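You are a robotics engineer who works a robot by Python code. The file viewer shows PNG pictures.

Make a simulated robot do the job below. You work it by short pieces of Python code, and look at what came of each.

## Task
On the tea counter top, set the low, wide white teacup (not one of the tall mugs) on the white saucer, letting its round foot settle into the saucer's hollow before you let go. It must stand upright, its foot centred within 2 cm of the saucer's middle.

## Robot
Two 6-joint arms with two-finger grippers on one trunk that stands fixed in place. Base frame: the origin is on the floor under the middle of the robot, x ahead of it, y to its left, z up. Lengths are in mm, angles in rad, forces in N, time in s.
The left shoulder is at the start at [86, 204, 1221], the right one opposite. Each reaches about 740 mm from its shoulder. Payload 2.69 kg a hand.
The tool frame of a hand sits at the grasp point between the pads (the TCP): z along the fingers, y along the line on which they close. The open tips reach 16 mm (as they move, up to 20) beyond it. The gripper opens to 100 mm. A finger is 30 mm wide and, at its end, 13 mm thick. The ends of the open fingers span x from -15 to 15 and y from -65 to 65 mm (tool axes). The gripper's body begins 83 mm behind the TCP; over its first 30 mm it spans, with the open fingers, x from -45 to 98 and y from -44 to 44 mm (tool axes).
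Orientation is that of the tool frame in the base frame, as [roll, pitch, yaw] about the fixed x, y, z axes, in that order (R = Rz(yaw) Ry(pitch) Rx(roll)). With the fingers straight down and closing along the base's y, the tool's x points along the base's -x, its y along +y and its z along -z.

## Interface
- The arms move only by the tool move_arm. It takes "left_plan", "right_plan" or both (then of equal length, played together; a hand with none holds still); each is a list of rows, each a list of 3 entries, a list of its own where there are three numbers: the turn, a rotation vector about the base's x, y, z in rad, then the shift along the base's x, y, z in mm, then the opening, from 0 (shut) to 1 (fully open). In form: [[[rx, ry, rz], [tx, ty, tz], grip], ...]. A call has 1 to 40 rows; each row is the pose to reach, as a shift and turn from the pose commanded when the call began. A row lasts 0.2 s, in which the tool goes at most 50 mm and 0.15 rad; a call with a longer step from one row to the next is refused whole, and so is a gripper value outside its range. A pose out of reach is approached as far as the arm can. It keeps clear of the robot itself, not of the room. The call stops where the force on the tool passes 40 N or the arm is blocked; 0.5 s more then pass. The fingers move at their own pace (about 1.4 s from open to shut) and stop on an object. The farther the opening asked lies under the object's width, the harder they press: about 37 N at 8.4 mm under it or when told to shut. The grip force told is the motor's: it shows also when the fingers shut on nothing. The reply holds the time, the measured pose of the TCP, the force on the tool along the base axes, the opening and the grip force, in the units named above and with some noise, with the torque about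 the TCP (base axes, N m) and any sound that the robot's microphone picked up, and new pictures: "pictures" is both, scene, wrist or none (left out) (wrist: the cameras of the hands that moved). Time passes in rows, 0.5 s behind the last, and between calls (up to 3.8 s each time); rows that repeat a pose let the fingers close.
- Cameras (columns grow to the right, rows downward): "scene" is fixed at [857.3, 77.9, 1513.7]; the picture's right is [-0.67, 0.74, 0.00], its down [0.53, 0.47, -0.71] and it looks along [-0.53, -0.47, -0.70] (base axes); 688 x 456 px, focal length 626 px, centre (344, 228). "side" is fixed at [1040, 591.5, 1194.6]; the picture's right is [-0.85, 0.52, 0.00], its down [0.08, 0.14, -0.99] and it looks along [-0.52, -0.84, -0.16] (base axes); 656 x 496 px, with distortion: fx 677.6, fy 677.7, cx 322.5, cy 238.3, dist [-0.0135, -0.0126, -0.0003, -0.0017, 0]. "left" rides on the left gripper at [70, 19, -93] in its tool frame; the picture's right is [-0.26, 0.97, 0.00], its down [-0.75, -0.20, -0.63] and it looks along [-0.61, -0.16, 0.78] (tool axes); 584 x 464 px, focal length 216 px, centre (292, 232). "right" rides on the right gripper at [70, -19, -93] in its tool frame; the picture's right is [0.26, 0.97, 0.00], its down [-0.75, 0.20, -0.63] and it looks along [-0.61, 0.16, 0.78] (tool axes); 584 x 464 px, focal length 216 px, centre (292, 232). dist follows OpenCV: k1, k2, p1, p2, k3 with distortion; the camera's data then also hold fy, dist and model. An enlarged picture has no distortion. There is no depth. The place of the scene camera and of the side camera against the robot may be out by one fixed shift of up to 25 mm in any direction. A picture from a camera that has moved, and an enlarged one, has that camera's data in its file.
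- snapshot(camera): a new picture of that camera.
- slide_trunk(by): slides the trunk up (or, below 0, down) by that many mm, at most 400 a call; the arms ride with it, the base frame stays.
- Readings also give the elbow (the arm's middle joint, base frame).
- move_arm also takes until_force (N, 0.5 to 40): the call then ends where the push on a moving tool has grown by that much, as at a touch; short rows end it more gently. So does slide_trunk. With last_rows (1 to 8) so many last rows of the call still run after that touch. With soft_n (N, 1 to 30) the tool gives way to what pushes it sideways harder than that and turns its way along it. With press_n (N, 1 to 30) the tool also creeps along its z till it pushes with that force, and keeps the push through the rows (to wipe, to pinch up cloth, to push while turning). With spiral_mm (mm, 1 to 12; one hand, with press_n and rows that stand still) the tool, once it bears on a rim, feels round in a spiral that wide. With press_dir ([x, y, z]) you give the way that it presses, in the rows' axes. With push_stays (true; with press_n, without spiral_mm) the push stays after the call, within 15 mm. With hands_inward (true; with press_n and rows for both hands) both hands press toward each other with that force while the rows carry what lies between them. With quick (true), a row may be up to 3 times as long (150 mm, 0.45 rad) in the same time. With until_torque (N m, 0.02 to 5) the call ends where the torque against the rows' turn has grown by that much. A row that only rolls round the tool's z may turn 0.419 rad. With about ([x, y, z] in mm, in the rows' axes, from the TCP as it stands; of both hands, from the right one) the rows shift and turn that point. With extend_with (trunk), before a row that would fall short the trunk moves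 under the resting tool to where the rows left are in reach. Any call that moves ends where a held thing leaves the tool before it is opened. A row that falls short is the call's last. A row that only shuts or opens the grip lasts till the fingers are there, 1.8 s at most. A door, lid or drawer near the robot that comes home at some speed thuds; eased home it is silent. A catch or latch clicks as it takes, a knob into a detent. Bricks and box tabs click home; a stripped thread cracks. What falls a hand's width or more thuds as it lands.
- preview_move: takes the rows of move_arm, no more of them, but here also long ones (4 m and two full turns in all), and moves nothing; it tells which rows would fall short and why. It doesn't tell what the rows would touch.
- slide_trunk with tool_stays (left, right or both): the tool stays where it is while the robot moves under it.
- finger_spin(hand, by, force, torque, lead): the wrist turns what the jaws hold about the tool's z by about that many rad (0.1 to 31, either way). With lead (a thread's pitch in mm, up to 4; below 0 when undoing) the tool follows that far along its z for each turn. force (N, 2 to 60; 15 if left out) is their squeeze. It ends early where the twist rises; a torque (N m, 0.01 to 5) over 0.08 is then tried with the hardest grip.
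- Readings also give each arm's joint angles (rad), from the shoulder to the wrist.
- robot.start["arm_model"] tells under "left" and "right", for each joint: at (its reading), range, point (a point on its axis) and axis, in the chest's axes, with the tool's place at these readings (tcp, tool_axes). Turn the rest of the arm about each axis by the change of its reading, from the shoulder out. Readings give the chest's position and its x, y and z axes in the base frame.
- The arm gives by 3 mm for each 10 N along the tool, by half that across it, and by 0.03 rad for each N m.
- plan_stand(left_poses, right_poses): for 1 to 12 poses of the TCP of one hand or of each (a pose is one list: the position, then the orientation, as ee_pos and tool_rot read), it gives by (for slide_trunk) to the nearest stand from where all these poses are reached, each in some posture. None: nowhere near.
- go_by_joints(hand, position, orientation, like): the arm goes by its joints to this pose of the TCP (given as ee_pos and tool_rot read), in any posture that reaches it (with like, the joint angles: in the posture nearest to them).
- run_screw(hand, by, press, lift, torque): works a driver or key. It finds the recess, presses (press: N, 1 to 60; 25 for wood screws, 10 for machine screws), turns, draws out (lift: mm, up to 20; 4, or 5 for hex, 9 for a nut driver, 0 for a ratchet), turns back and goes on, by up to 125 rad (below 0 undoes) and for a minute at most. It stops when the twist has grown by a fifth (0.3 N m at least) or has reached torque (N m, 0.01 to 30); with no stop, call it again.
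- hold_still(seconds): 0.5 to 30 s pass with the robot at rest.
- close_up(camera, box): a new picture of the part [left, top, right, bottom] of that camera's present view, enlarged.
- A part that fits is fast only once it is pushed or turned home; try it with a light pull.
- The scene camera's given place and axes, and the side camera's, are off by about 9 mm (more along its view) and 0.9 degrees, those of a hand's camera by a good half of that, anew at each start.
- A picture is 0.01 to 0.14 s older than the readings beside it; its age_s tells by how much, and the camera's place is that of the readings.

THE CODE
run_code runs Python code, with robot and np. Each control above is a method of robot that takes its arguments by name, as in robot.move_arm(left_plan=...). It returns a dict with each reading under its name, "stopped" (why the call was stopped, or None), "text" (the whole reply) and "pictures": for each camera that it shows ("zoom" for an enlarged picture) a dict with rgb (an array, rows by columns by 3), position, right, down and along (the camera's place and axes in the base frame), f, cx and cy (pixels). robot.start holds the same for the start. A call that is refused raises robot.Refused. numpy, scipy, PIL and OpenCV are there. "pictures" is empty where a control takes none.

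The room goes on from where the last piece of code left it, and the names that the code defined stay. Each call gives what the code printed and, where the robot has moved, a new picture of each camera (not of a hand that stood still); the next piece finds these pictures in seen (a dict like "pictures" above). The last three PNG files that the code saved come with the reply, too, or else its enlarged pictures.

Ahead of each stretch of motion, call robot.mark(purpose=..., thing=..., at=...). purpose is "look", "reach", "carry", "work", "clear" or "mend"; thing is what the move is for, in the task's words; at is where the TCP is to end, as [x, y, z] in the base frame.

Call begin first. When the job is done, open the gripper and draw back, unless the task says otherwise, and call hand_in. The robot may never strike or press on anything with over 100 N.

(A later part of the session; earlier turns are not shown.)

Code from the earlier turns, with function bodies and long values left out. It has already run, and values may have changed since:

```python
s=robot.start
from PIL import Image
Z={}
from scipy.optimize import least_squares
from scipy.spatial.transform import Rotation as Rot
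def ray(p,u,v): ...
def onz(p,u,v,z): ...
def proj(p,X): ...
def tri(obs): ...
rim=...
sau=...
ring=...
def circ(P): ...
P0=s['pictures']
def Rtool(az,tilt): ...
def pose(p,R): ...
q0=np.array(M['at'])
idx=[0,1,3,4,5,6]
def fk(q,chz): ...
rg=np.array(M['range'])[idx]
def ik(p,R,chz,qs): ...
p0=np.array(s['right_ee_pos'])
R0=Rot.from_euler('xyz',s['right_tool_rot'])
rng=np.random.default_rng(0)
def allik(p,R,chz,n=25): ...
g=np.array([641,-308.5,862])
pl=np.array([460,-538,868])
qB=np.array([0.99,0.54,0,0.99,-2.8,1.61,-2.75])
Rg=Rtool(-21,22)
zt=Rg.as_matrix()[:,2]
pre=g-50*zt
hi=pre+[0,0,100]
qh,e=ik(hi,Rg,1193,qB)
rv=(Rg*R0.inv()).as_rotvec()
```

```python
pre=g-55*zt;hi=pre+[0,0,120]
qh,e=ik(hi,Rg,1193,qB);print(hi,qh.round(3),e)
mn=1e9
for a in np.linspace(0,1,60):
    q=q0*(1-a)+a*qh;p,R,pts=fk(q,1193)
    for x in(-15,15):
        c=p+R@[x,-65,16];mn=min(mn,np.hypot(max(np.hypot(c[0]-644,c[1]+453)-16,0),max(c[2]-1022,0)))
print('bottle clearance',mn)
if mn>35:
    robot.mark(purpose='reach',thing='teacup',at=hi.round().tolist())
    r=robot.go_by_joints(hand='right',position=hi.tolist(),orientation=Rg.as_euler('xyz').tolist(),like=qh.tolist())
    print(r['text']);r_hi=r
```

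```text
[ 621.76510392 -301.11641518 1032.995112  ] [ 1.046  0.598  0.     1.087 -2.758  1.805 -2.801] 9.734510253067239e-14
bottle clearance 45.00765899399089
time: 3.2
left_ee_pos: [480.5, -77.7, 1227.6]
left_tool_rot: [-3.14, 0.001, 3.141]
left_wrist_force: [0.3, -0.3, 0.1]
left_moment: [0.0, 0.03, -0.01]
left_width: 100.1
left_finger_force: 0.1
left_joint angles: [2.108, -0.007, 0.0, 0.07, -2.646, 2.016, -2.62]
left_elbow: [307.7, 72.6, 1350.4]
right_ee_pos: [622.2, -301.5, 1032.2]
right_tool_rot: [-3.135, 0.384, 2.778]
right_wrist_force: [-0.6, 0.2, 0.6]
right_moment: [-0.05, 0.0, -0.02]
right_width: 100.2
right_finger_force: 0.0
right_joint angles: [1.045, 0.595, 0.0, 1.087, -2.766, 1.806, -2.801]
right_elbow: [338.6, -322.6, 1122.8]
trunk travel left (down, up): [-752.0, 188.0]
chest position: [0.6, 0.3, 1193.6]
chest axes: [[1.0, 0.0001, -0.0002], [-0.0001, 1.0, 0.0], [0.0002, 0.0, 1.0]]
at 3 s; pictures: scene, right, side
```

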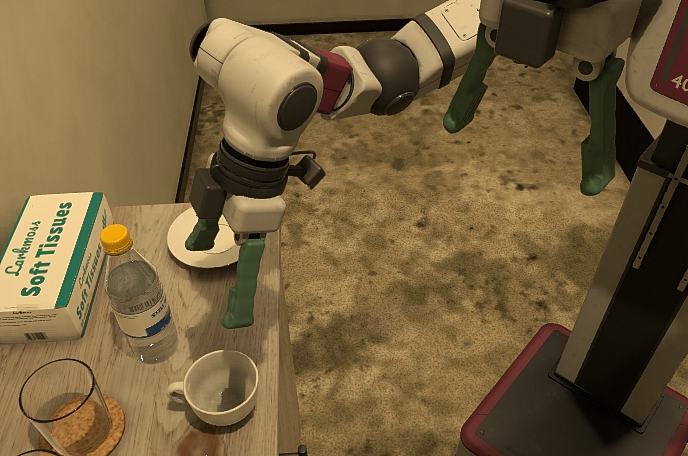

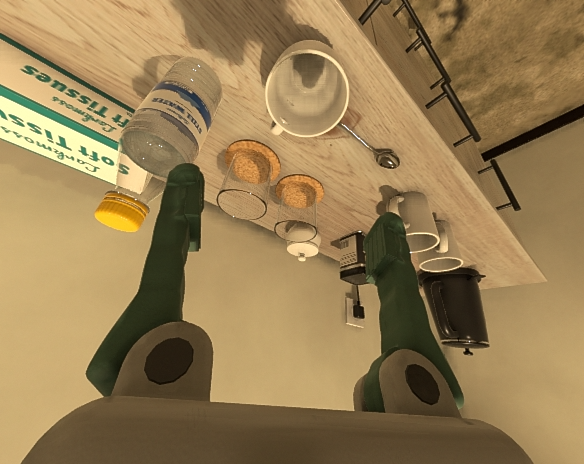

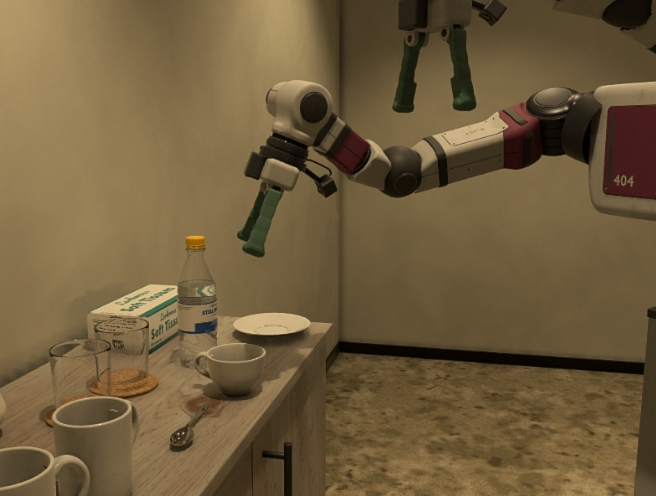

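```python
def zoom(n,cam,box,gam=1):
    p=robot.close_up(camera=cam,box=box)['pictures']['zoom'];Z[n]=p
    Image.fromarray((255*(p['rgb']/255.)**gam).astype(np.uint8)).save(n+'.png');return p
zoom('r_cup1','right',[237,32,377,144])
P=np.array([onz(seen['right'],u,v,869.5) for u,v in [(264.5,93),(349.5,93),(307,49),(306,138)]]);print(circ(P))
robot.mark(purpose='reach',thing='teacup',at=pre.round().tolist())
r=robot.slide_trunk(by=-120);print(r['text']);r_pre=r
zoom('r_cup2','right',[207,50,407,210])
zoom('sd2','side',[180,270,320,405],0.7)
```

```text
(array([ 641.49351125, -306.92788099]), np.float64(42.5355882730832), np.float64(0.1371431725678522))
time: 5.2
left_ee_pos: [479.6, -76.9, 1108.5]
left_tool_rot: [-3.14, 0.002, 3.141]
left_wrist_force: [0.6, -0.9, 0.5]
left_moment: [0.03, -0.03, 0.0]
left_width: 100.1
left_finger_force: 0.0
left_joint angles: [2.115, -0.005, 0.0, 0.058, -2.646, 2.011, -2.625]
left_elbow: [308.5, 72.8, 1233.7]
right_ee_pos: [621.1, -301.3, 913.3]
right_tool_rot: [-3.137, 0.385, 2.777]
right_wrist_force: [-0.1, 0.2, -0.2]
right_moment: [0.0, -0.03, 0.01]
right_width: 100.2
right_finger_force: 0.1
right_joint angles: [1.047, 0.595, 0.0, 1.086, -2.763, 1.805, -2.803]
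right_elbow: [338.2, -322.2, 999.3]
trunk travel left (down, up): [-632.0, 308.0]
chest position: [-0.3, -0.8, 1074.3]
chest axes: [[1.0, 0.0001, 0.0002], [-0.0001, 1.0, 0.0], [-0.0002, 0.0, 1.0]]
at 5 s; pictures: scene, right, left, side, r_cup1.png, r_cup2.png, sd2.png
```

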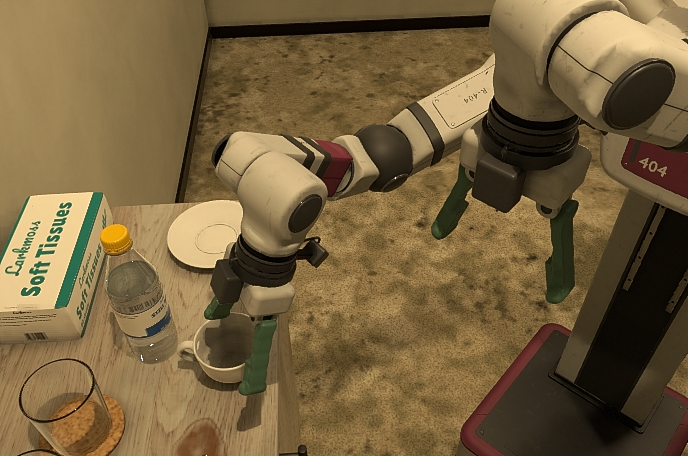

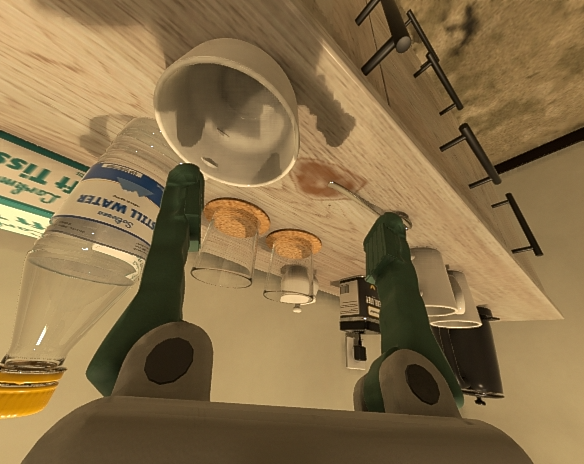

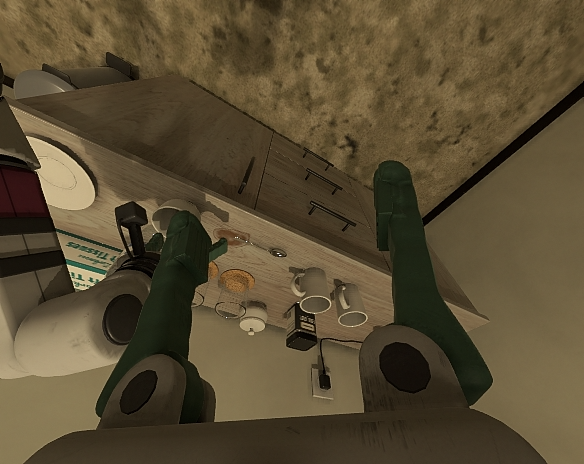

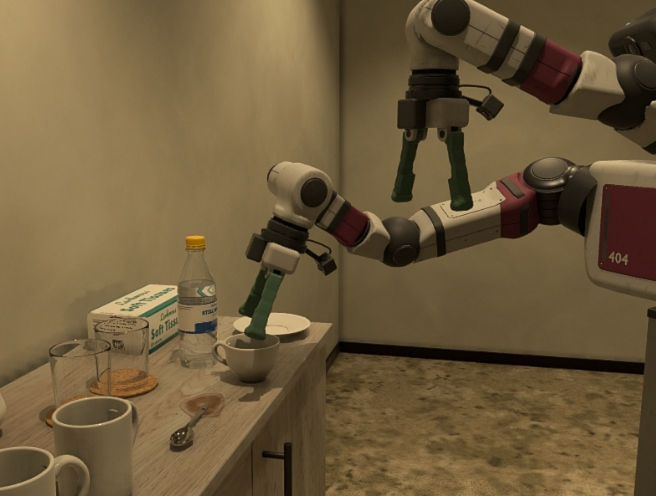

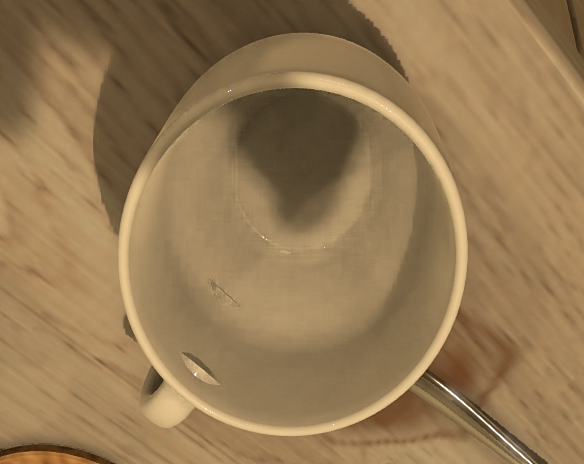

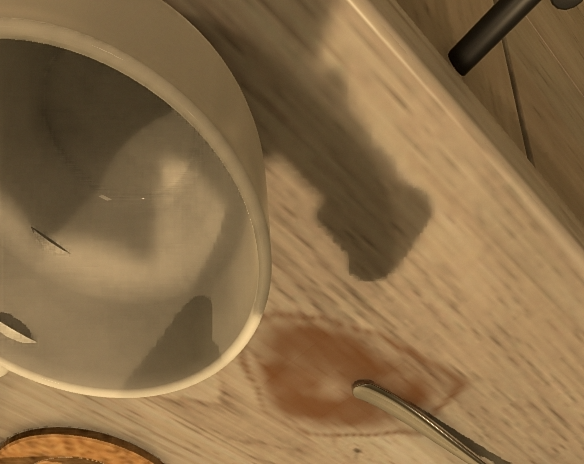

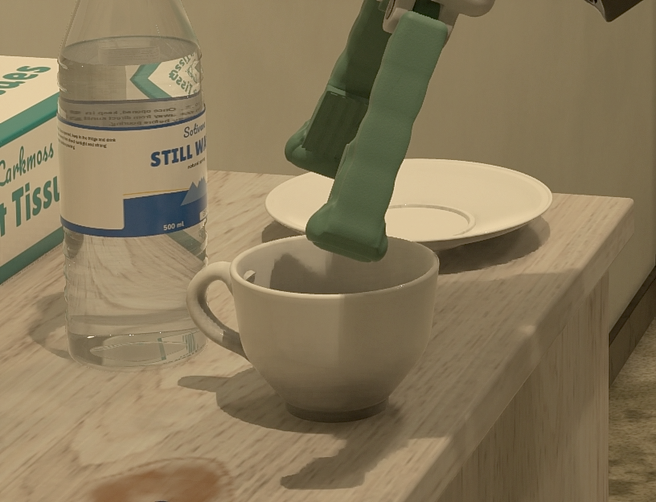

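```python
zoom('r_cup3','right',[126,34,326,194])
zoom('sc3','scene',[150,290,300,400])
zoom('sc_sau3','scene',[150,180,290,290])
```

```text
at 5 s; pictures: r_cup3.png, sc3.png, sc_sau3.png
```

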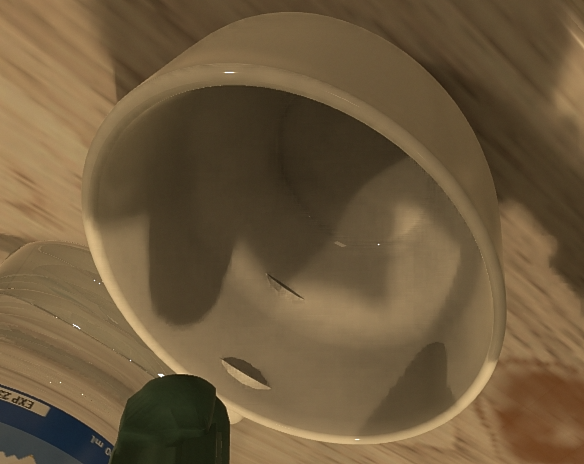

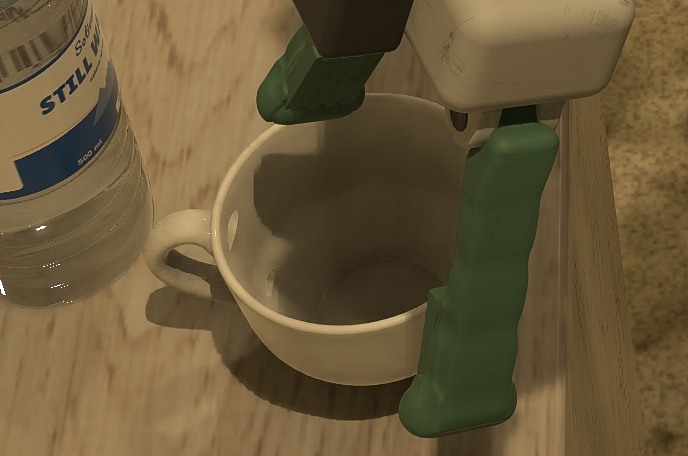

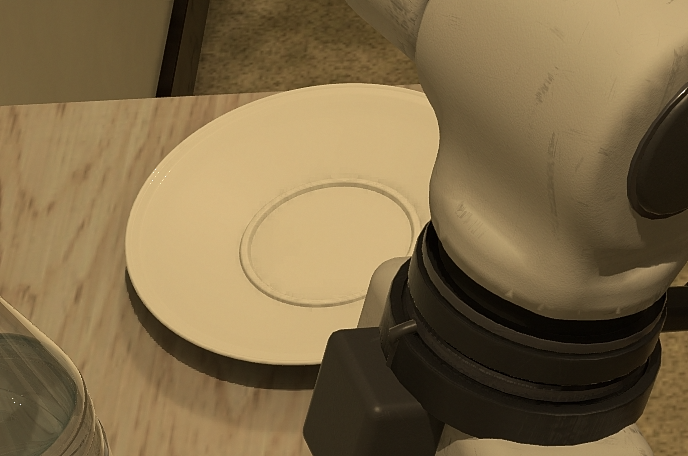

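```python
rim['r_cup1']=[(118,265),(133,185),(175,117),(230,80),(290,71),(370,90),(435,152),(467,250),(452,330),(410,392),(350,428),(290,436),(220,422),(140,350)]
rim2={'r_cup3':[(81,195),(96,135),(150,80),(228,63),(320,77),(400,123),(470,197),(506,310),(492,378),(440,427),(360,444),(280,432),(150,357),(100,275)],
'sc3':[(211,230),(225,178),(262,134),(385,93),(435,103),(225,277),(270,318),(345,334),(410,319)],
'sd2':[(230,268),(250,249),(290,238),(410,242),(439,262),(420,283),(380,295),(330,300),(280,296),(245,285)]}
def tp(r,h='right'): return np.array(r[h+'_ee_pos']),Rot.from_euler('xyz',r[h+'_tool_rot']).as_matrix()
def camof(k): return {'sc':0,'sd':1,'l_':2,'r_':3}[k[:2]]
def corr(p,e):
    B=np.c_[p['right'],p['down'],p['along']];B2=B@Rot.from_rotvec(e[3:]).as_matrix()
    q=dict(p);q.update(position=p['position']+B@e[:3],right=B2[:,0],down=B2[:,1],along=B2[:,2]);return q
Z['r_0']=P0['right'];Z['l_0']=P0['left'];Z['sc_0']=P0['scene'];Z['sd_0']=P0['side']
def res(x,verbose=False):
    E=x[:24].reshape(4,6);c1=x[24:26];c2=x[26:28];zr,rr=x[28:30];cs=x[30:32];zs,rs,zg,rgg=x[32:36];pin=x[36:39];tip=x[39:41]
    C=lambda k:corr(Z[k],E[camof(k)])
    o=[]
    for D,c,z,rad in[(rim,c1,zr,rr),(rim2,c2,zr,rr),(sau,cs,zs,rs),(ring,cs,zg,rgg)]:
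        for k,pts in D.items():
            p=C(k);P=np.array([onz(p,u,v,z) for u,v in pts]);d=np.linalg.norm(P[:,:2]-c,axis=1)-rad
            o+=list(d/(4 if k[:2]=='sd' else 2))
            if verbose:print(k,np.abs(d).max().round(1),end='; ')
    for k,rd,h,sg,uv in[('r_0',s,'right',-1,(169.5,360)),('r_0',s,'right',1,(421.5,383)),('l_0',s,'left',-1,(138.5,392)),('l_0',s,'left',1,(404.5,367))]:
        p,R=tp(rd,h);d=proj(C(k),p+R@(pin*[1,sg,1]))-uv;o+=list(d/2)
        if verbose:print(k,d.round(1))
    for k,rd,h,sg,uv,sd in[('sc3',r_pre,'right',1,(458,405),5),('sc3',r_pre,'right',-1,(311,97),5),('sd2',r_pre,'right',1,(347,235),4),('sd2',r_pre,'right',-1,(322,152),5),('sd_f',s,'right',-1,(151,400),6),('sd_f',s,'right',1,(464,421),6),('sd_g',s,'left',-1,(86,284),4),('sd_g',s,'left',1,(246,278),4)]:
        p,R=tp(rd,h);d=proj(C(k),p+R@[0,sg*tip[0],tip[1]])-uv;o+=list(d/sd)
        if verbose:print(k,d.round(1))
    for i in range(4):o+=list(E[i,:3]/(14 if i<2 else 3.5))+list(E[i,3:]/(0.011 if i<2 else 0.007))
    o+=list((pin-[16,33,-73])/[3,1.5,3])+list((tip-[58.5,9])/1.5)
    return np.array(o)
x0=np.r_[np.zeros(24),641,-308,605,-340,869,43,460,-538,830,74,818,34,16,33,-73,58.5,9]
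sol=least_squares(res,x0,x_scale='jac');x=sol.x;res(x,True)
np.set_printoptions(suppress=True,precision=3)
print(x[:24].reshape(4,6));print(x[24:]);print(np.sqrt(np.diag(np.linalg.inv(sol.jac.T@sol.jac)))[24:])
E=x[:24].reshape(4,6);C=lambda k:corr(Z[k],E[camof(k)])
print('corner',tri([(C('r_0'),138,111),(C('l_0'),47,85),(C('sc_sau'),593,76),(C('sd2'),632,198)]))
print('cap',tri([(C('sc_b'),226,47),(C('sd_0'),195.5,238),(C('l_b'),132,347)]))
print('handle',tri([(C('sc3'),160,245),(C('sd2'),197,285)]))
```

```text
sc_cup 1.1; sd 1.9; l_cup 0.7; r_cup 0.7; r_cup1 1.9; r_cup3 1.5; sc3 1.1; sd2 1.1; sc_sau 0.9; sd 2.1; l_sau 0.8; r_sau 1.0; sc_sau 0.9; sd 0.9; l_sau 0.6; r_sau 0.5; r_0 [-0.7 -0.2]
r_0 [ 1.  -0.5]
l_0 [0.8 0.7]
l_0 [-0.4 -0.2]
sc3 [-1.9  0.1]
sc3 [-1.3 -3.2]
sd2 [-1.1  0.7]
sd2 [-1.2  1.1]
sd_f [ 2.3 -4.9]
sd_f [2.2 2. ]
sd_g [-1.4 -0. ]
sd_g [-1.5  1.4]
[[ -2.229  -5.728   9.2     0.003   0.004   0.006]
 [-14.05   -1.024   2.35   -0.004   0.005  -0.004]
 [  3.246   1.932   5.723   0.004   0.003   0.002]
 [ -0.825  -1.417   1.879   0.002   0.006   0.004]]
[ 646.998 -306.869  604.203 -343.219  859.711   43.785  465.135 -542.116
  816.371   74.817  803.226   34.452   13.399   31.468  -73.629   57.818
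    8.929]
[1.101 0.916 1.116 1.033 1.602 0.297 1.211 1.75  1.961 0.381 2.041 0.378
 1.712 0.959 1.516 0.763 1.303]
corner (array([ 327.584, -539.192,  795.549]), [3.5, 1.1, 1.3, 1.1])
cap (array([ 650.294, -452.874, 1011.085]), [1.4, 1.1, 2.2])
handle (array([ 647.303, -388.491,  845.386]), [0.3, 0.3])
at 5 s; pictures: none, as the robot has not moved
```

```python
chz=1074.3;qn=np.array(r_pre['right_joint angles'])
g=np.array([603.5,-342.9,852]);pl=np.array([464.5,-541.6,858])
for tilt in (10,14,18):
    for az in (-22,-27,-32):
        R=Rtool(az,tilt);zt=R.as_matrix()[:,2]
        q,e=ik(g,R,chz,qn);q2,e2=ik(g+[0,0,45],R,chz,q);q3,e3=ik(pl,Rtool(-45,tilt),chz,q)
        print(tilt,az,q[idx].round(2),round(e,1),'|',q2[idx].round(2),round(e2,1),'|',q3[idx].round(2),round(e3,1))
```

```text
10 -22 [ 1.04  0.64  0.76 -2.7   1.72 -2.93] 0.0 | [ 1.12  0.67  0.78 -2.69  1.82 -2.93] 0.0 | [ 0.62  1.16  0.96 -2.25  1.7  -2.76] 0.0
10 -27 [ 1.05  0.64  0.76 -2.72  1.73 -2.84] 0.0 | [ 1.12  0.67  0.78 -2.71  1.82 -2.85] 0.0 | [ 0.62  1.16  0.96 -2.25  1.7  -2.76] 0.0
10 -32 [ 1.05  0.63  0.76 -2.74  1.73 -2.76] 0.0 | [ 1.13  0.66  0.77 -2.73  1.83 -2.76] 0.0 | [ 0.62  1.16  0.96 -2.25  1.7  -2.76] 0.0
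14 -22 [ 0.98  0.65  0.91 -2.69  1.72 -2.89] 0.0 | [ 1.05  0.68  0.92 -2.68  1.81 -2.89] 0.0 | [ 0.55  1.18  1.06 -2.23  1.65 -2.7 ] 0.0
14 -27 [ 0.98  0.64  0.9  -2.71  1.73 -2.8 ] 0.0 | [ 1.06  0.67  0.92 -2.71  1.82 -2.8 ] 0.0 | [ 0.55  1.18  1.06 -2.23  1.65 -2.7 ] 0.0
14 -32 [ 0.99  0.63  0.9  -2.74  1.74 -2.72] 0.0 | [ 1.07  0.66  0.91 -2.73  1.83 -2.72] 0.0 | [ 0.55  1.18  1.06 -2.23  1.65 -2.7 ] 0.0
18 -22 [ 0.92  0.65  1.02 -2.69  1.7  -2.85] 0.0 | [ 1.    0.69  1.04 -2.67  1.8  -2.85] 0.0 | [ 0.49  1.2   1.15 -2.22  1.59 -2.64] 0.0
18 -27 [ 0.93  0.64  1.02 -2.72  1.72 -2.76] 0.0 | [ 1.    0.68  1.04 -2.71  1.81 -2.77] 0.0 | [ 0.49  1.2   1.15 -2.22  1.59 -2.64] 0.0
18 -32 [ 0.94  0.63  1.02 -2.76  1.73 -2.68] 0.0 | [ 1.01  0.66  1.03 -2.74  1.83 -2.68] 0.0 | [ 0.49  1.2   1.15 -2.22  1.59 -2.64] 0.0
at 5 s; pictures: none, as the robot has not moved
```

```python
cmd_p=np.array(r_pre['right_ee_pos']);cmd_R=Rot.from_euler('xyz',r_pre['right_tool_rot'])
def go(ps,Rs,gs,**kw):
    global cmd_p,cmd_R
    rows=[[(R*cmd_R.inv()).as_rotvec().tolist(),(np.array(p)-cmd_p).tolist(),float(gg)] for p,R,gg in zip(ps,Rs,gs)]
    r=robot.move_arm(right_plan=rows,**kw)
    if r['stopped']: cmd_p=np.array(r['right_ee_pos']);cmd_R=Rot.from_euler('xyz',r['right_tool_rot'])
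    else: cmd_p=np.array(ps[-1],float);cmd_R=Rs[-1]
    print('\n'.join(l for l in r['text'].split('\n') if not l.startswith(('left','chest axes','trunk'))))
    return r
def line(p,R,n):
    a=(1-np.cos(np.pi*np.arange(1,n+1)/n))/2;rv=(R*cmd_R.inv()).as_rotvec()
    return [cmd_p+(p-cmd_p)*t for t in a],[Rot.from_rotvec(rv*t)*cmd_R for t in a]
Rg=Rtool(-28,14);zt=Rg.as_matrix()[:,2];pre=g-42*zt
robot.mark(purpose='reach',thing='teacup',at=g.tolist())
ps,Rs=line(pre,Rg,5)
r_pre2=go(ps,Rs,[1]*5);print(pre)
zoom('r_cup4','right',[195,55,415,230])
zoom('sc4','scene',[150,290,300,400])
zoom('sd4','side',[180,270,320,405],0.7)
```

```text
time: 6.5
right_ee_pos: [595.0, -337.2, 892.8]
right_tool_rot: [3.137, 0.247, 2.65]
right_wrist_force: [0.2, 0.2, -0.4]
right_moment: [-0.02, -0.03, 0.01]
right_width: 100.2
right_finger_force: 0.0
right_joint angles: [1.019, 0.668, 0.0, 1.0, -2.693, 1.857, -2.752]
right_elbow: [326.6, -344.5, 1004.3]
right joints allow a turn about the tool's z of: [5.76, -0.175]
chest position: [0.2, -1.0, 1074.2]
[ 594.529 -338.13   892.752]
at 7 s; pictures: scene, right, side, r_cup4.png, sc4.png, sd4.png
```

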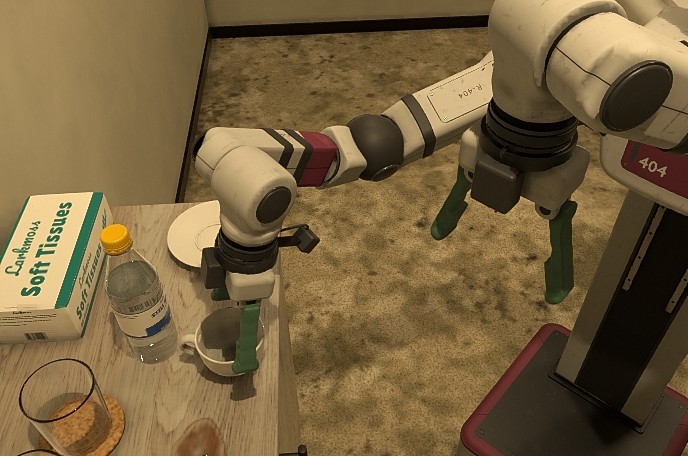

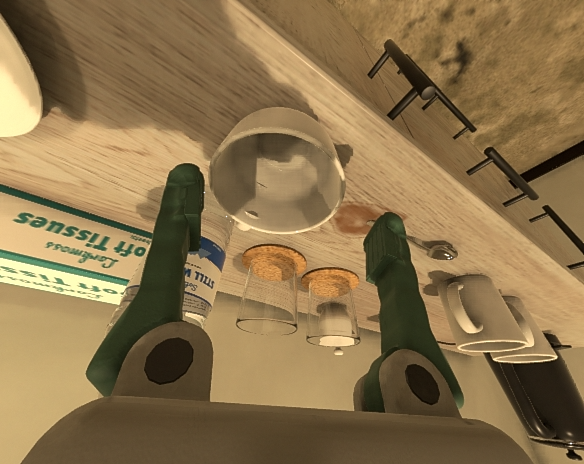

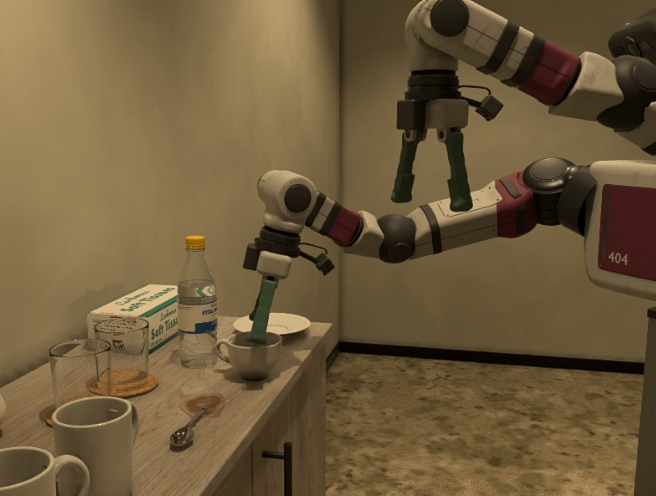

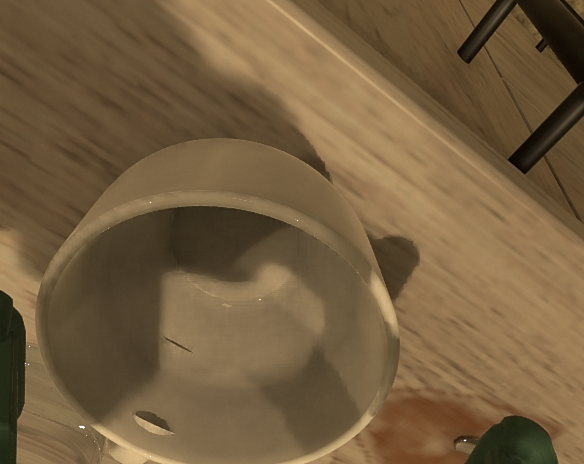

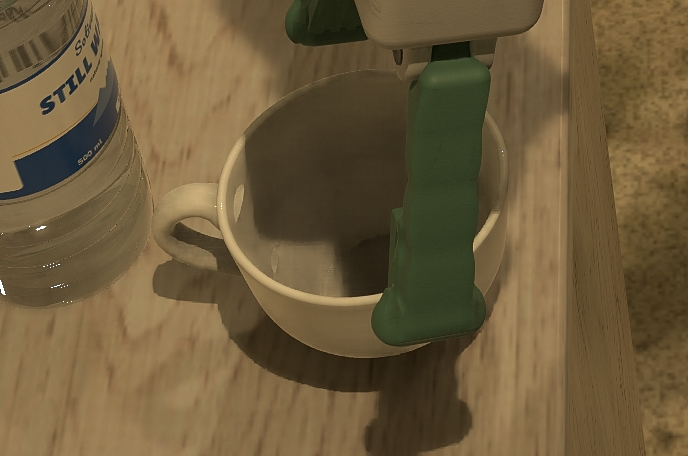

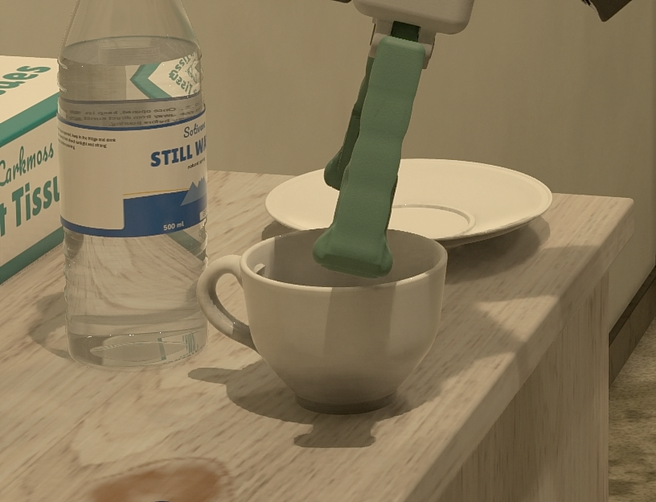

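```python
r_pre2=robot.hold_still(seconds=0.5);print(r_pre2['right_ee_pos'],r_pre2['right_tool_rot'],r_pre2['right_wrist_force'],r_pre2['time'])
zoom('r_cup5','right',[175,90,375,250])
zoom('sc5','scene',[150,290,300,400])
zoom('sd5','side',[180,270,320,405],0.7)
import cv2
def shift(a,b,box):
    l,t,rr,bb=box;m=cv2.matchTemplate(Z[b]['rgb'],Z[a]['rgb'][t:bb,l:rr],cv2.TM_CCOEFF_NORMED)
    _,v,_,loc=cv2.minMaxLoc(m);return loc[0]-l,loc[1]-t,round(v,3)
print(shift('sc4','sc5',[160,175,300,310]),shift('sd4','sd5',[210,250,300,380]))
```

```text
[595.1, -337.3, 892.8] [3.139, 0.246, 2.654] [0.1, 0.3, 0.7] 7.0
(0, 0, 0.999) (0, 0, 0.999)
at 7 s; pictures: scene, side, r_cup5.png, sc5.png, sd5.png
```

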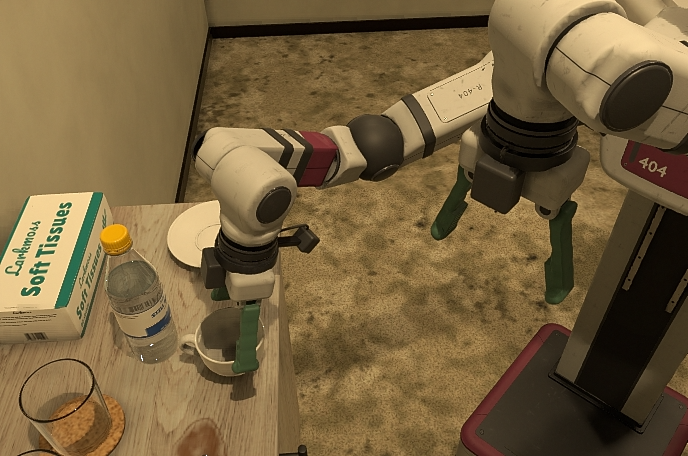

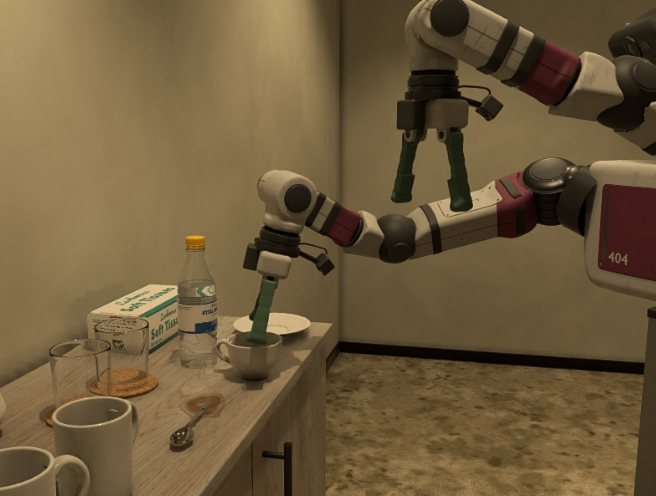

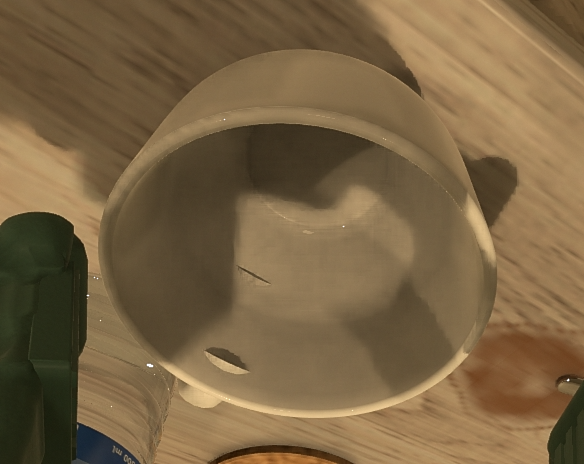

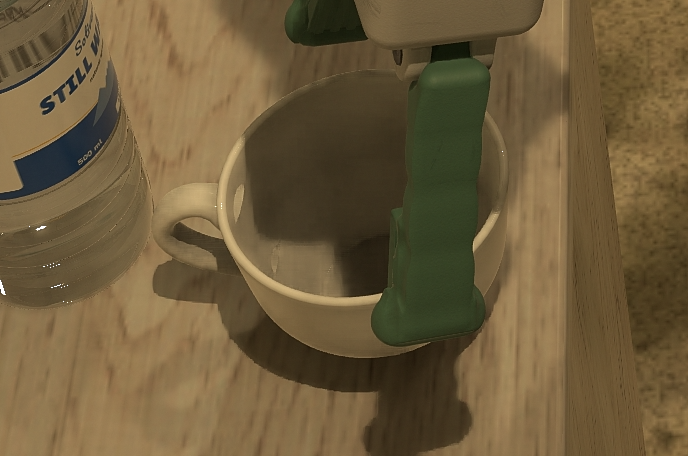

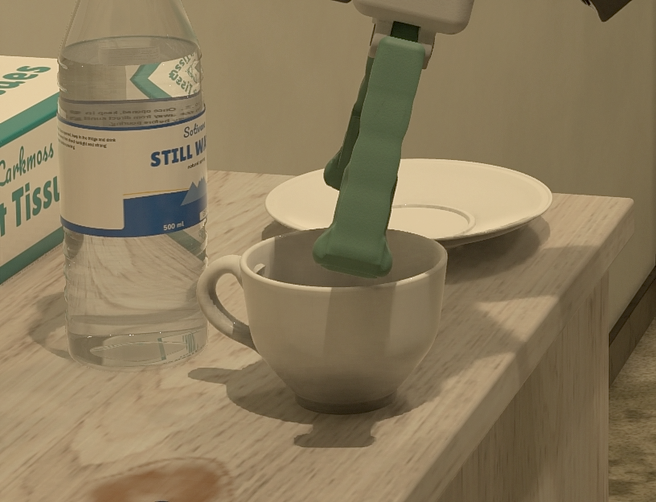

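```python
rim3={'r_cup5':[(99,250),(112,192),(160,137),(220,111),(280,106),(370,123),(450,175),(497,272),(476,342),(410,397),(320,418),(230,404),(150,355),(112,303)],
'sc5':[(217,205),(232,150),(275,102),(330,77),(380,69),(498,131),(509,170),(497,225),(350,306),(290,297),(240,263)],
'sd5':[(239,260),(260,241),(300,231),(420,234),(448,254),(430,273),(390,286),(340,291),(290,288),(255,277)]}
for k,pts in rim3.items():
    P=np.array([onz(C(k),u,v,859.7) for u,v in pts]);print(k,circ(P))
def fitrim(D,x0):
    def f(x):
        o=[]
        for k,pts in D.items():
            P=np.array([onz(C(k),u,v,x[2]) for u,v in pts]);o+=list((np.linalg.norm(P[:,:2]-x[:2],axis=1)-43.8)/(2 if k[:2]=='sd' else 1))
        return o
    so=least_squares(f,x0);return so.x,np.abs(so.fun).max()
c3,e=fitrim(rim3,[595,-350,860]);print(c3,e)
p,R=tp(r_pre2);print('in tool',R.T@(c3-p))
print('tips',[proj(C(k),p+R@[0,sg*57.8,8.9]).round() for k in('sc5','sd5') for sg in(1,-1)])
```

```text
r_cup5 (array([ 595.839, -349.298]), np.float64(43.36199432847011), np.float64(0.3593959709299066))
sc5 (array([ 596.138, -349.903]), np.float64(44.00665184731163), np.float64(0.29660249722232074))
sd5 (array([ 596.019, -350.799]), np.float64(44.149912251028965), np.float64(0.5194526611504093))
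[ 596.08  -349.662  859.733] 1.1966575400989043
in tool [  1.596 -10.549  33.665]
tips [array([425., 314.]), array([334.,  15.]), array([351., 252.]), array([358., 172.])]
at 7 s; pictures: none, as the robot has not moved
```

```python
g=np.array([595.3,-349.6,852.0]);pre=g-42*zt
robot.mark(purpose='reach',thing='teacup',at=g.tolist())
st=cmd_p.copy();lat=pre-st
ps=[st+lat*a+zt*d for a,d in[(.4,1.5),(.8,4.5),(1,9),(1,14),(1,19),(1,24),(1,29),(1,34),(1,39),(1,42)]]
r=go(ps,[Rg]*len(ps),[1]*len(ps),until_force=4)
if not r['stopped']:
    r=go([g],[Rg],[0.84])
r_gr=r
zoom('r_cup6','right',[160,130,430,345])
zoom('sc6','scene',[150,290,300,400])
zoom('sd6','side',[180,270,320,405],0.7)
```

```text
time: 9.5
right_ee_pos: [595.8, -349.8, 850.3]
right_tool_rot: [3.137, 0.246, 2.654]
right_wrist_force: [-0.2, 0.2, 0.7]
right_moment: [0.01, 0.01, -0.03]
right_width: 100.2
right_finger_force: 0.1
right_joint angles: [0.951, 0.66, 0.0, 0.958, -2.693, 1.749, -2.777]
right_elbow: [322.0, -346.1, 984.3]
right joints allow a turn about the tool's z of: [5.76, -0.175]
chest position: [0.1, -1.0, 1074.2]
time: 10.5
right_ee_pos: [596.0, -349.8, 851.8]
right_tool_rot: [3.137, 0.246, 2.654]
right_wrist_force: [-0.2, 0.3, -0.1]
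right_mean force: [0.31, -0.02, 0.16]
right_moment: [0.06, -0.03, 0.0]
right_width: 95.2
right_finger_force: 37.1
right_joint angles: [0.951, 0.66, 0.0, 0.955, -2.693, 1.747, -2.779]
right_elbow: [322.0, -346.1, 984.3]
right joints allow a turn about the tool's z of: [5.76, -0.175]
chest position: [0.2, -1.0, 1074.2]
at 11 s; pictures: scene, right, side, r_cup6.png, sc6.png, sd6.png
```

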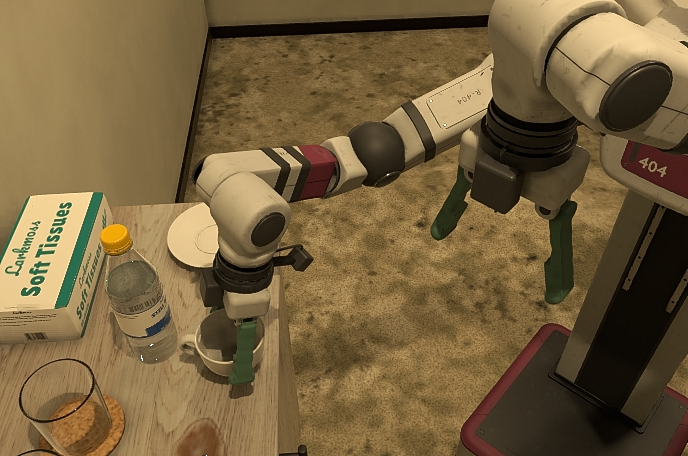

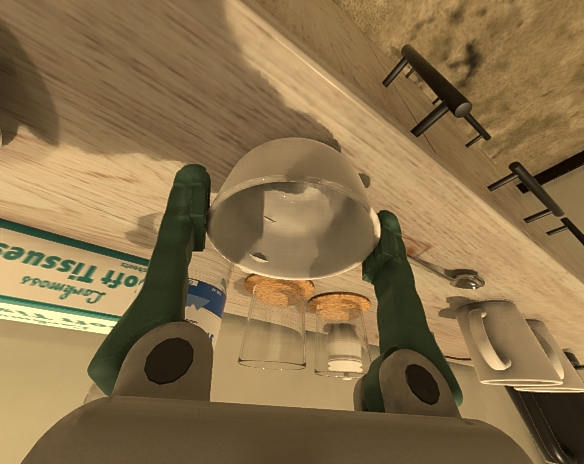

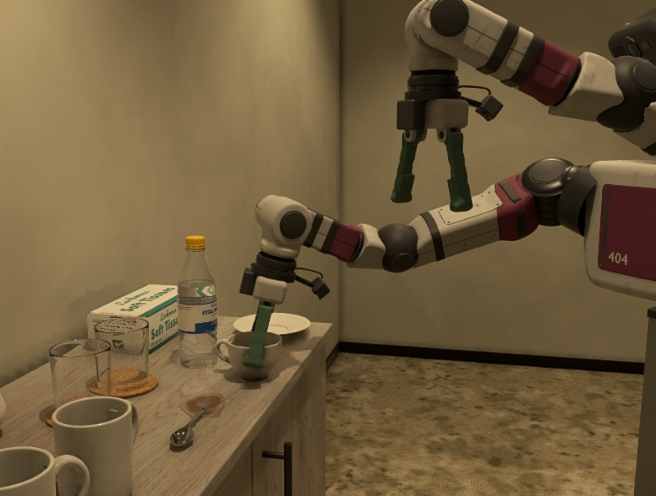

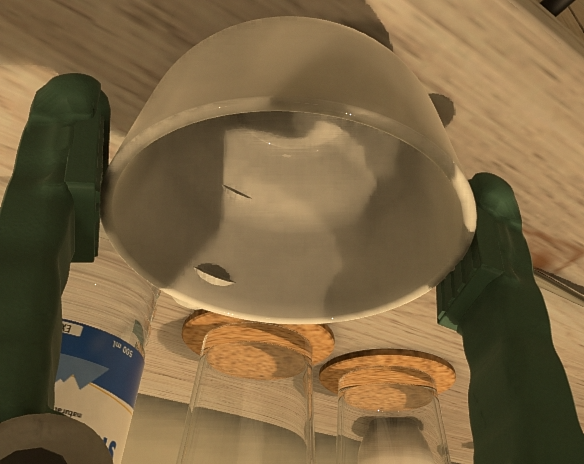

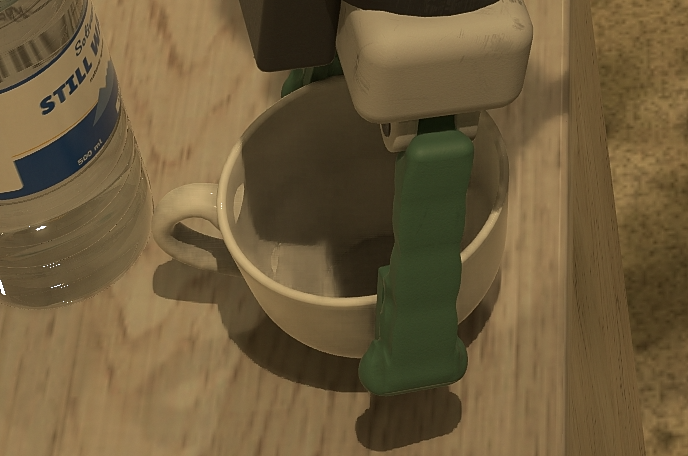

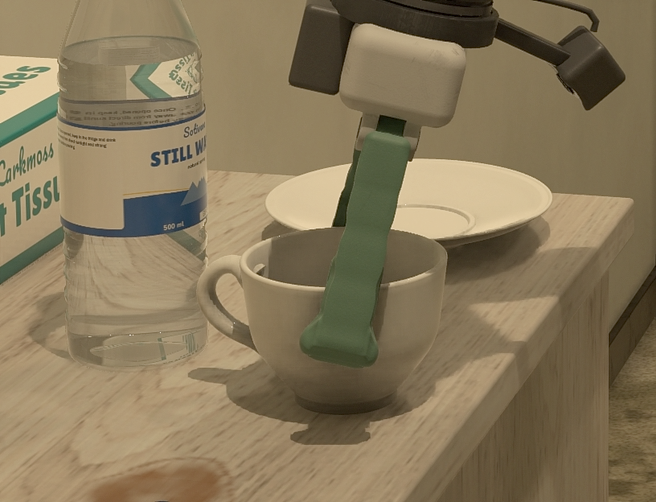

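```python
from scipy.interpolate import CubicSpline
print('edge',onz(C('sc6'),566,400,795.5),onz(C('sc_sau'),590,400,795.5))
print('bottle r',[np.abs(np.cross(ray(C('sd6'),u,200)[:2]/np.linalg.norm(ray(C('sd6'),u,200)[:2]),(np.array([650.3,-452.9])-C('sd6')['position'][:2]))) for u in(60,207)])
off=Rg.inv().apply(np.array([596.05,-349.65,859.7])-g)
Rp=Rtool(-45,14);pl=np.array([465.1,-542.1,0])-Rp.apply(off);pl[2]=858
W=np.array([g,g+[-2,0,16],g+[-18,-4,36],[540,-382,897],[502,-445,899],[476,-510,897],[pl[0]+1.5,pl[1]+4,886],[pl[0],pl[1],873]])
d=np.r_[0,np.cumsum(np.linalg.norm(np.diff(W,axis=0),axis=1))];cs=CubicSpline(d/d[-1],W)
n=17;a=(1-np.cos(np.pi*np.arange(1,n+1)/n))/2
cps=[cs(t) for t in a];azs=[-28-17*(lambda u:u*u*(3-2*u))(np.clip((t-.15)/.75,0,1)) for t in a];cRs=[Rtool(z,14) for z in azs]
for p,az in zip(cps,azs):
    h=p[:2]+72*np.array([np.cos(np.radians(az-18)),np.sin(np.radians(az-18))])
    f=p+Rtool(az,14).apply([-15,-65,16])
    print(p.round(),round(az),round(np.linalg.norm(h-[650,-453])-34),round(np.linalg.norm(f[:2]-[650,-453])-34))
print(robot.preview_move(right_plan=[[(R*cmd_R.inv()).as_rotvec().tolist(),(p-cmd_p).tolist(),.84] for p,R in zip(cps,cRs)])['text'])
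```

```text
edge [ 583.848 -281.434  795.5  ] [ 451.612 -415.424  795.5  ]
bottle r [np.float64(32.3848040885008), np.float64(32.44182660206508)]
[ 596. -350.  854.] -28 18 44
[ 595. -349.  861.] -28 18 45
[ 591. -350.  872.] -28 18 48
[ 582. -352.  885.] -28 19 56
[ 567. -359.  893.] -28 20 68
[ 549. -373.  897.] -29 25 83
[ 532. -391.  897.] -31 37 102
[ 518. -412.  898.] -34 55 121
[ 507. -435.  899.] -37 76 140
[ 497. -458.  899.] -40 99 159
[ 488. -479.  899.] -43 121 177
[ 480. -500.  898.] -44 142 195
[ 473. -519.  896.] -45 160 211
[ 468. -533.  890.] -45 174 222
[ 465. -540.  883.] -45 180 228
[ 464. -542.  876.] -45 182 230
[ 464. -542.  873.] -45 182 230
every row is in reach
at 11 s; pictures: scene, side
```

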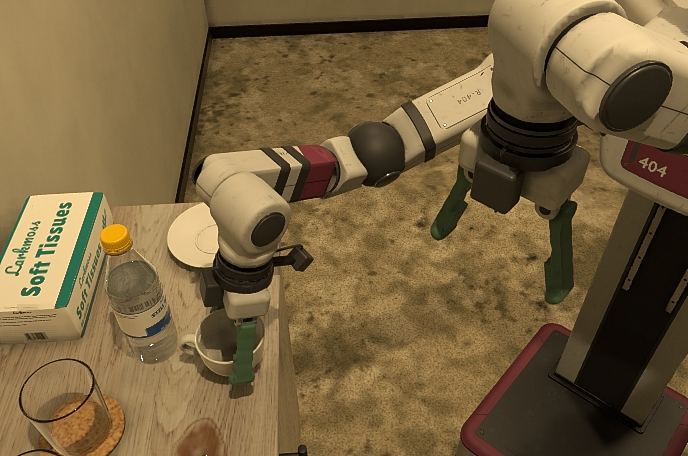

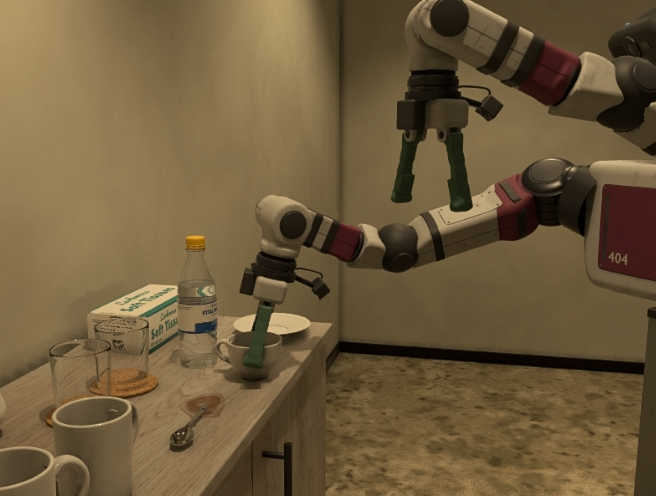

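```python
robot.mark(purpose='carry',thing='teacup',at=pl.round().tolist())
r_c=go(cps,cRs,[.84]*len(cps))
zoom('r_cup7','right',[140,90,450,337])
zoom('sc7','scene',[140,160,290,290])
zoom('sd7','side',[220,265,325,345],0.7)
```

```text
time: 14.4
right_ee_pos: [464.4, -543.2, 871.4]
right_tool_rot: [3.137, 0.245, 2.353]
right_wrist_force: [0.9, -0.1, -2.0]
right_moment: [-0.02, 0.04, 0.0]
right_width: 95.2
right_finger_force: 36.8
right_joint angles: [0.567, 1.203, 0.0, 1.068, -2.213, 1.674, -2.695]
right_elbow: [199.4, -467.8, 1013.1]
right joints allow a turn about the tool's z of: [5.585, -0.175]
chest position: [0.7, -0.8, 1073.6]
at 14 s; pictures: scene, right, side, r_cup7.png, sc7.png, sd7.png
```

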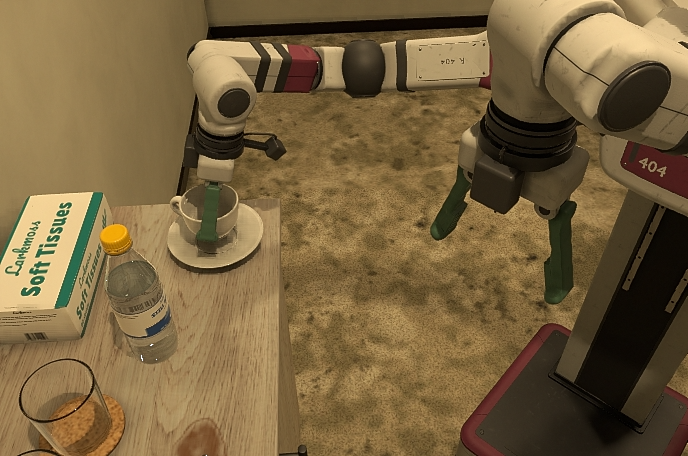

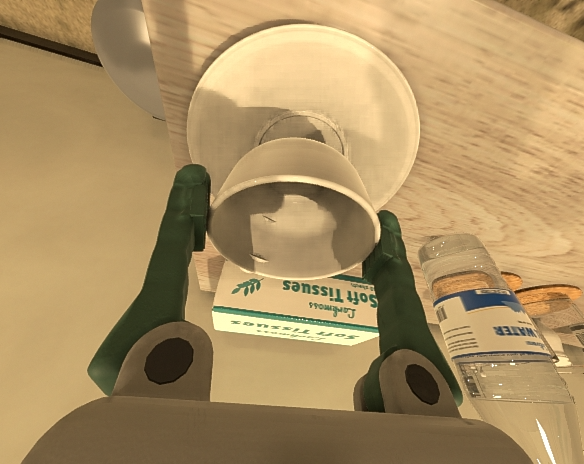

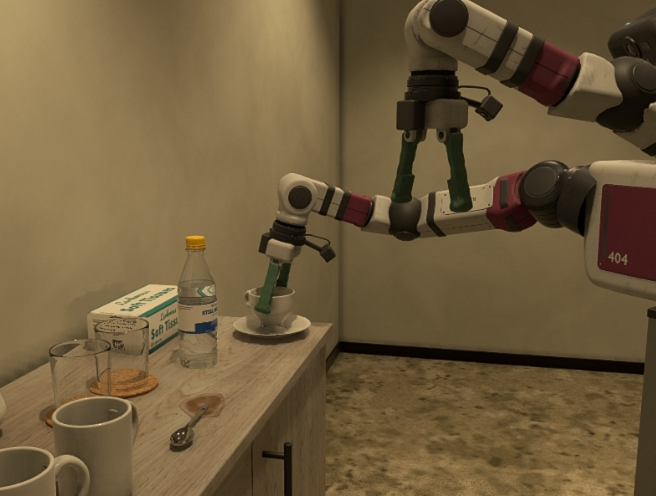

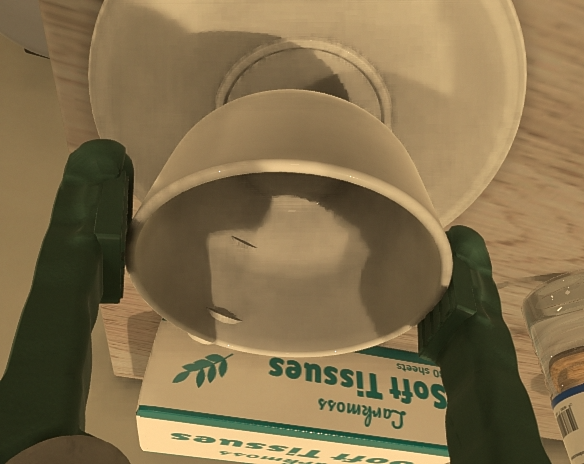

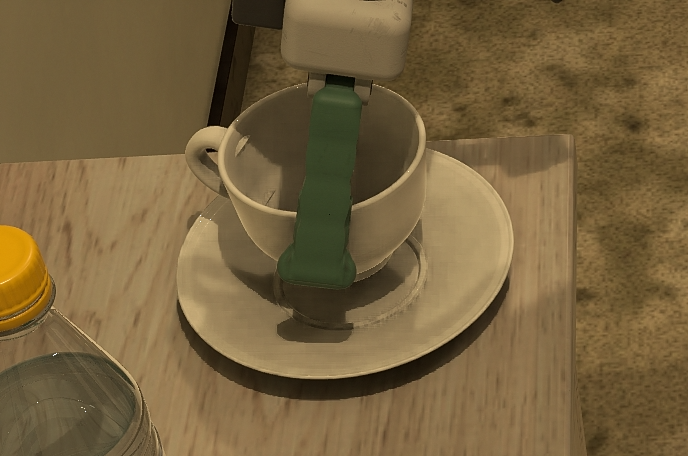

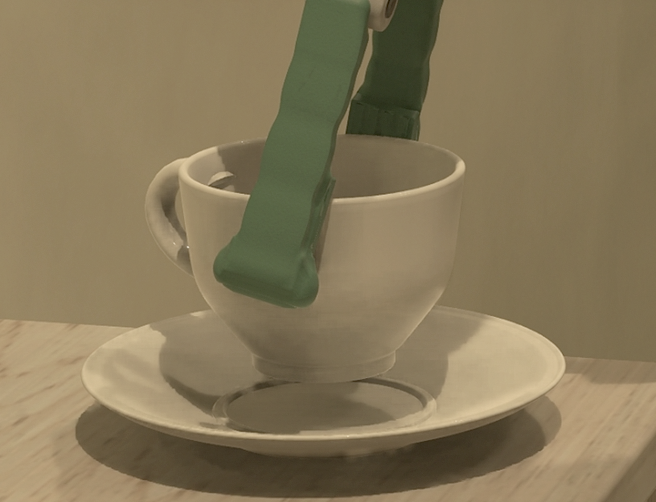

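```python
Z['r_7']=seen['right']
for k,pts,z in[('r_7',[(187,130),(205,68),(250,33),(300,24),(360,38),(403,78),(420,130),(405,180)],816.4),
 ('r_cup7',[(215,105),(235,62),(270,43),(305,38),(350,49),(383,80),(392,115)],803.2),
 ('sc7',[(177,275),(192,225),(215,343),(270,373),(325,379),(410,362),(480,312),(514,240),(495,185),(450,156)],816.4),
 ('sc7',[(218,158),(235,120),(280,89),(400,93),(426,140),(410,180),(370,206),(280,217),(235,195)],879.3),
 ('r_cup7',[(126,255),(150,202),(215,165),(280,159),(370,177),(435,220),(453,268),(415,327),(300,356),(200,338),(145,297)],879.3)]:
    print(k,z,circ(np.array([onz(C(k),u,v,z) for u,v in pts])))
```

```text
r_7 816.4 (array([ 467.044, -541.668]), np.float64(75.22106070151003), np.float64(0.48087689451038446))
r_cup7 803.2 (array([ 466.875, -541.298]), np.float64(34.554329722755796), np.float64(0.2832163496372189))
sc7 816.4 (array([ 464.615, -542.043]), np.float64(74.74525631809506), np.float64(0.875572784578993))
sc7 879.3 (array([ 464.452, -543.756]), np.float64(44.48537682954459), np.float64(0.4231806896002247))
r_cup7 879.3 (array([ 464.93 , -542.368]), np.float64(43.47971172924871), np.float64(0.4246293227207585))
at 14 s; pictures: none, as the robot has not moved
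```

```python
tx,ty=cmd_p[0]+0.9,cmd_p[1]+1.1
robot.mark(purpose='carry',thing='teacup',at=[round(tx),round(ty),857])
zs=[870,866.5,863.5,861.5,860,858.8,857.6,856.4,855.2,854,853,852]
r_d=go([np.array([tx,ty,z]) for z in zs],[Rp]*len(zs),[.84]*len(zs),until_force=3)
zoom('sc8','scene',[140,160,290,290])
zoom('sd8','side',[220,265,325,345],0.7)
```

```text
time: 16.8
right_ee_pos: [465.5, -541.5, 856.9]
right_tool_rot: [3.137, 0.245, 2.353]
right_wrist_force: [-0.3, 0.0, -0.9]
right_moment: [0.01, -0.01, -0.01]
right_width: 95.2
right_finger_force: 36.6
right_joint angles: [0.553, 1.176, 0.0, 1.066, -2.229, 1.649, -2.691]
right_elbow: [199.0, -466.5, 1006.3]
right joints allow a turn about the tool's z of: [5.585, -0.175]
chest position: [0.7, -0.8, 1073.6]
stopped in row 9 (right hand): the force on the tool changed by as much as was asked; the commanded pose now lies on the row's line, as far along as the tool got
at 17 s; pictures: scene, right, side, sc8.png, sd8.png
```

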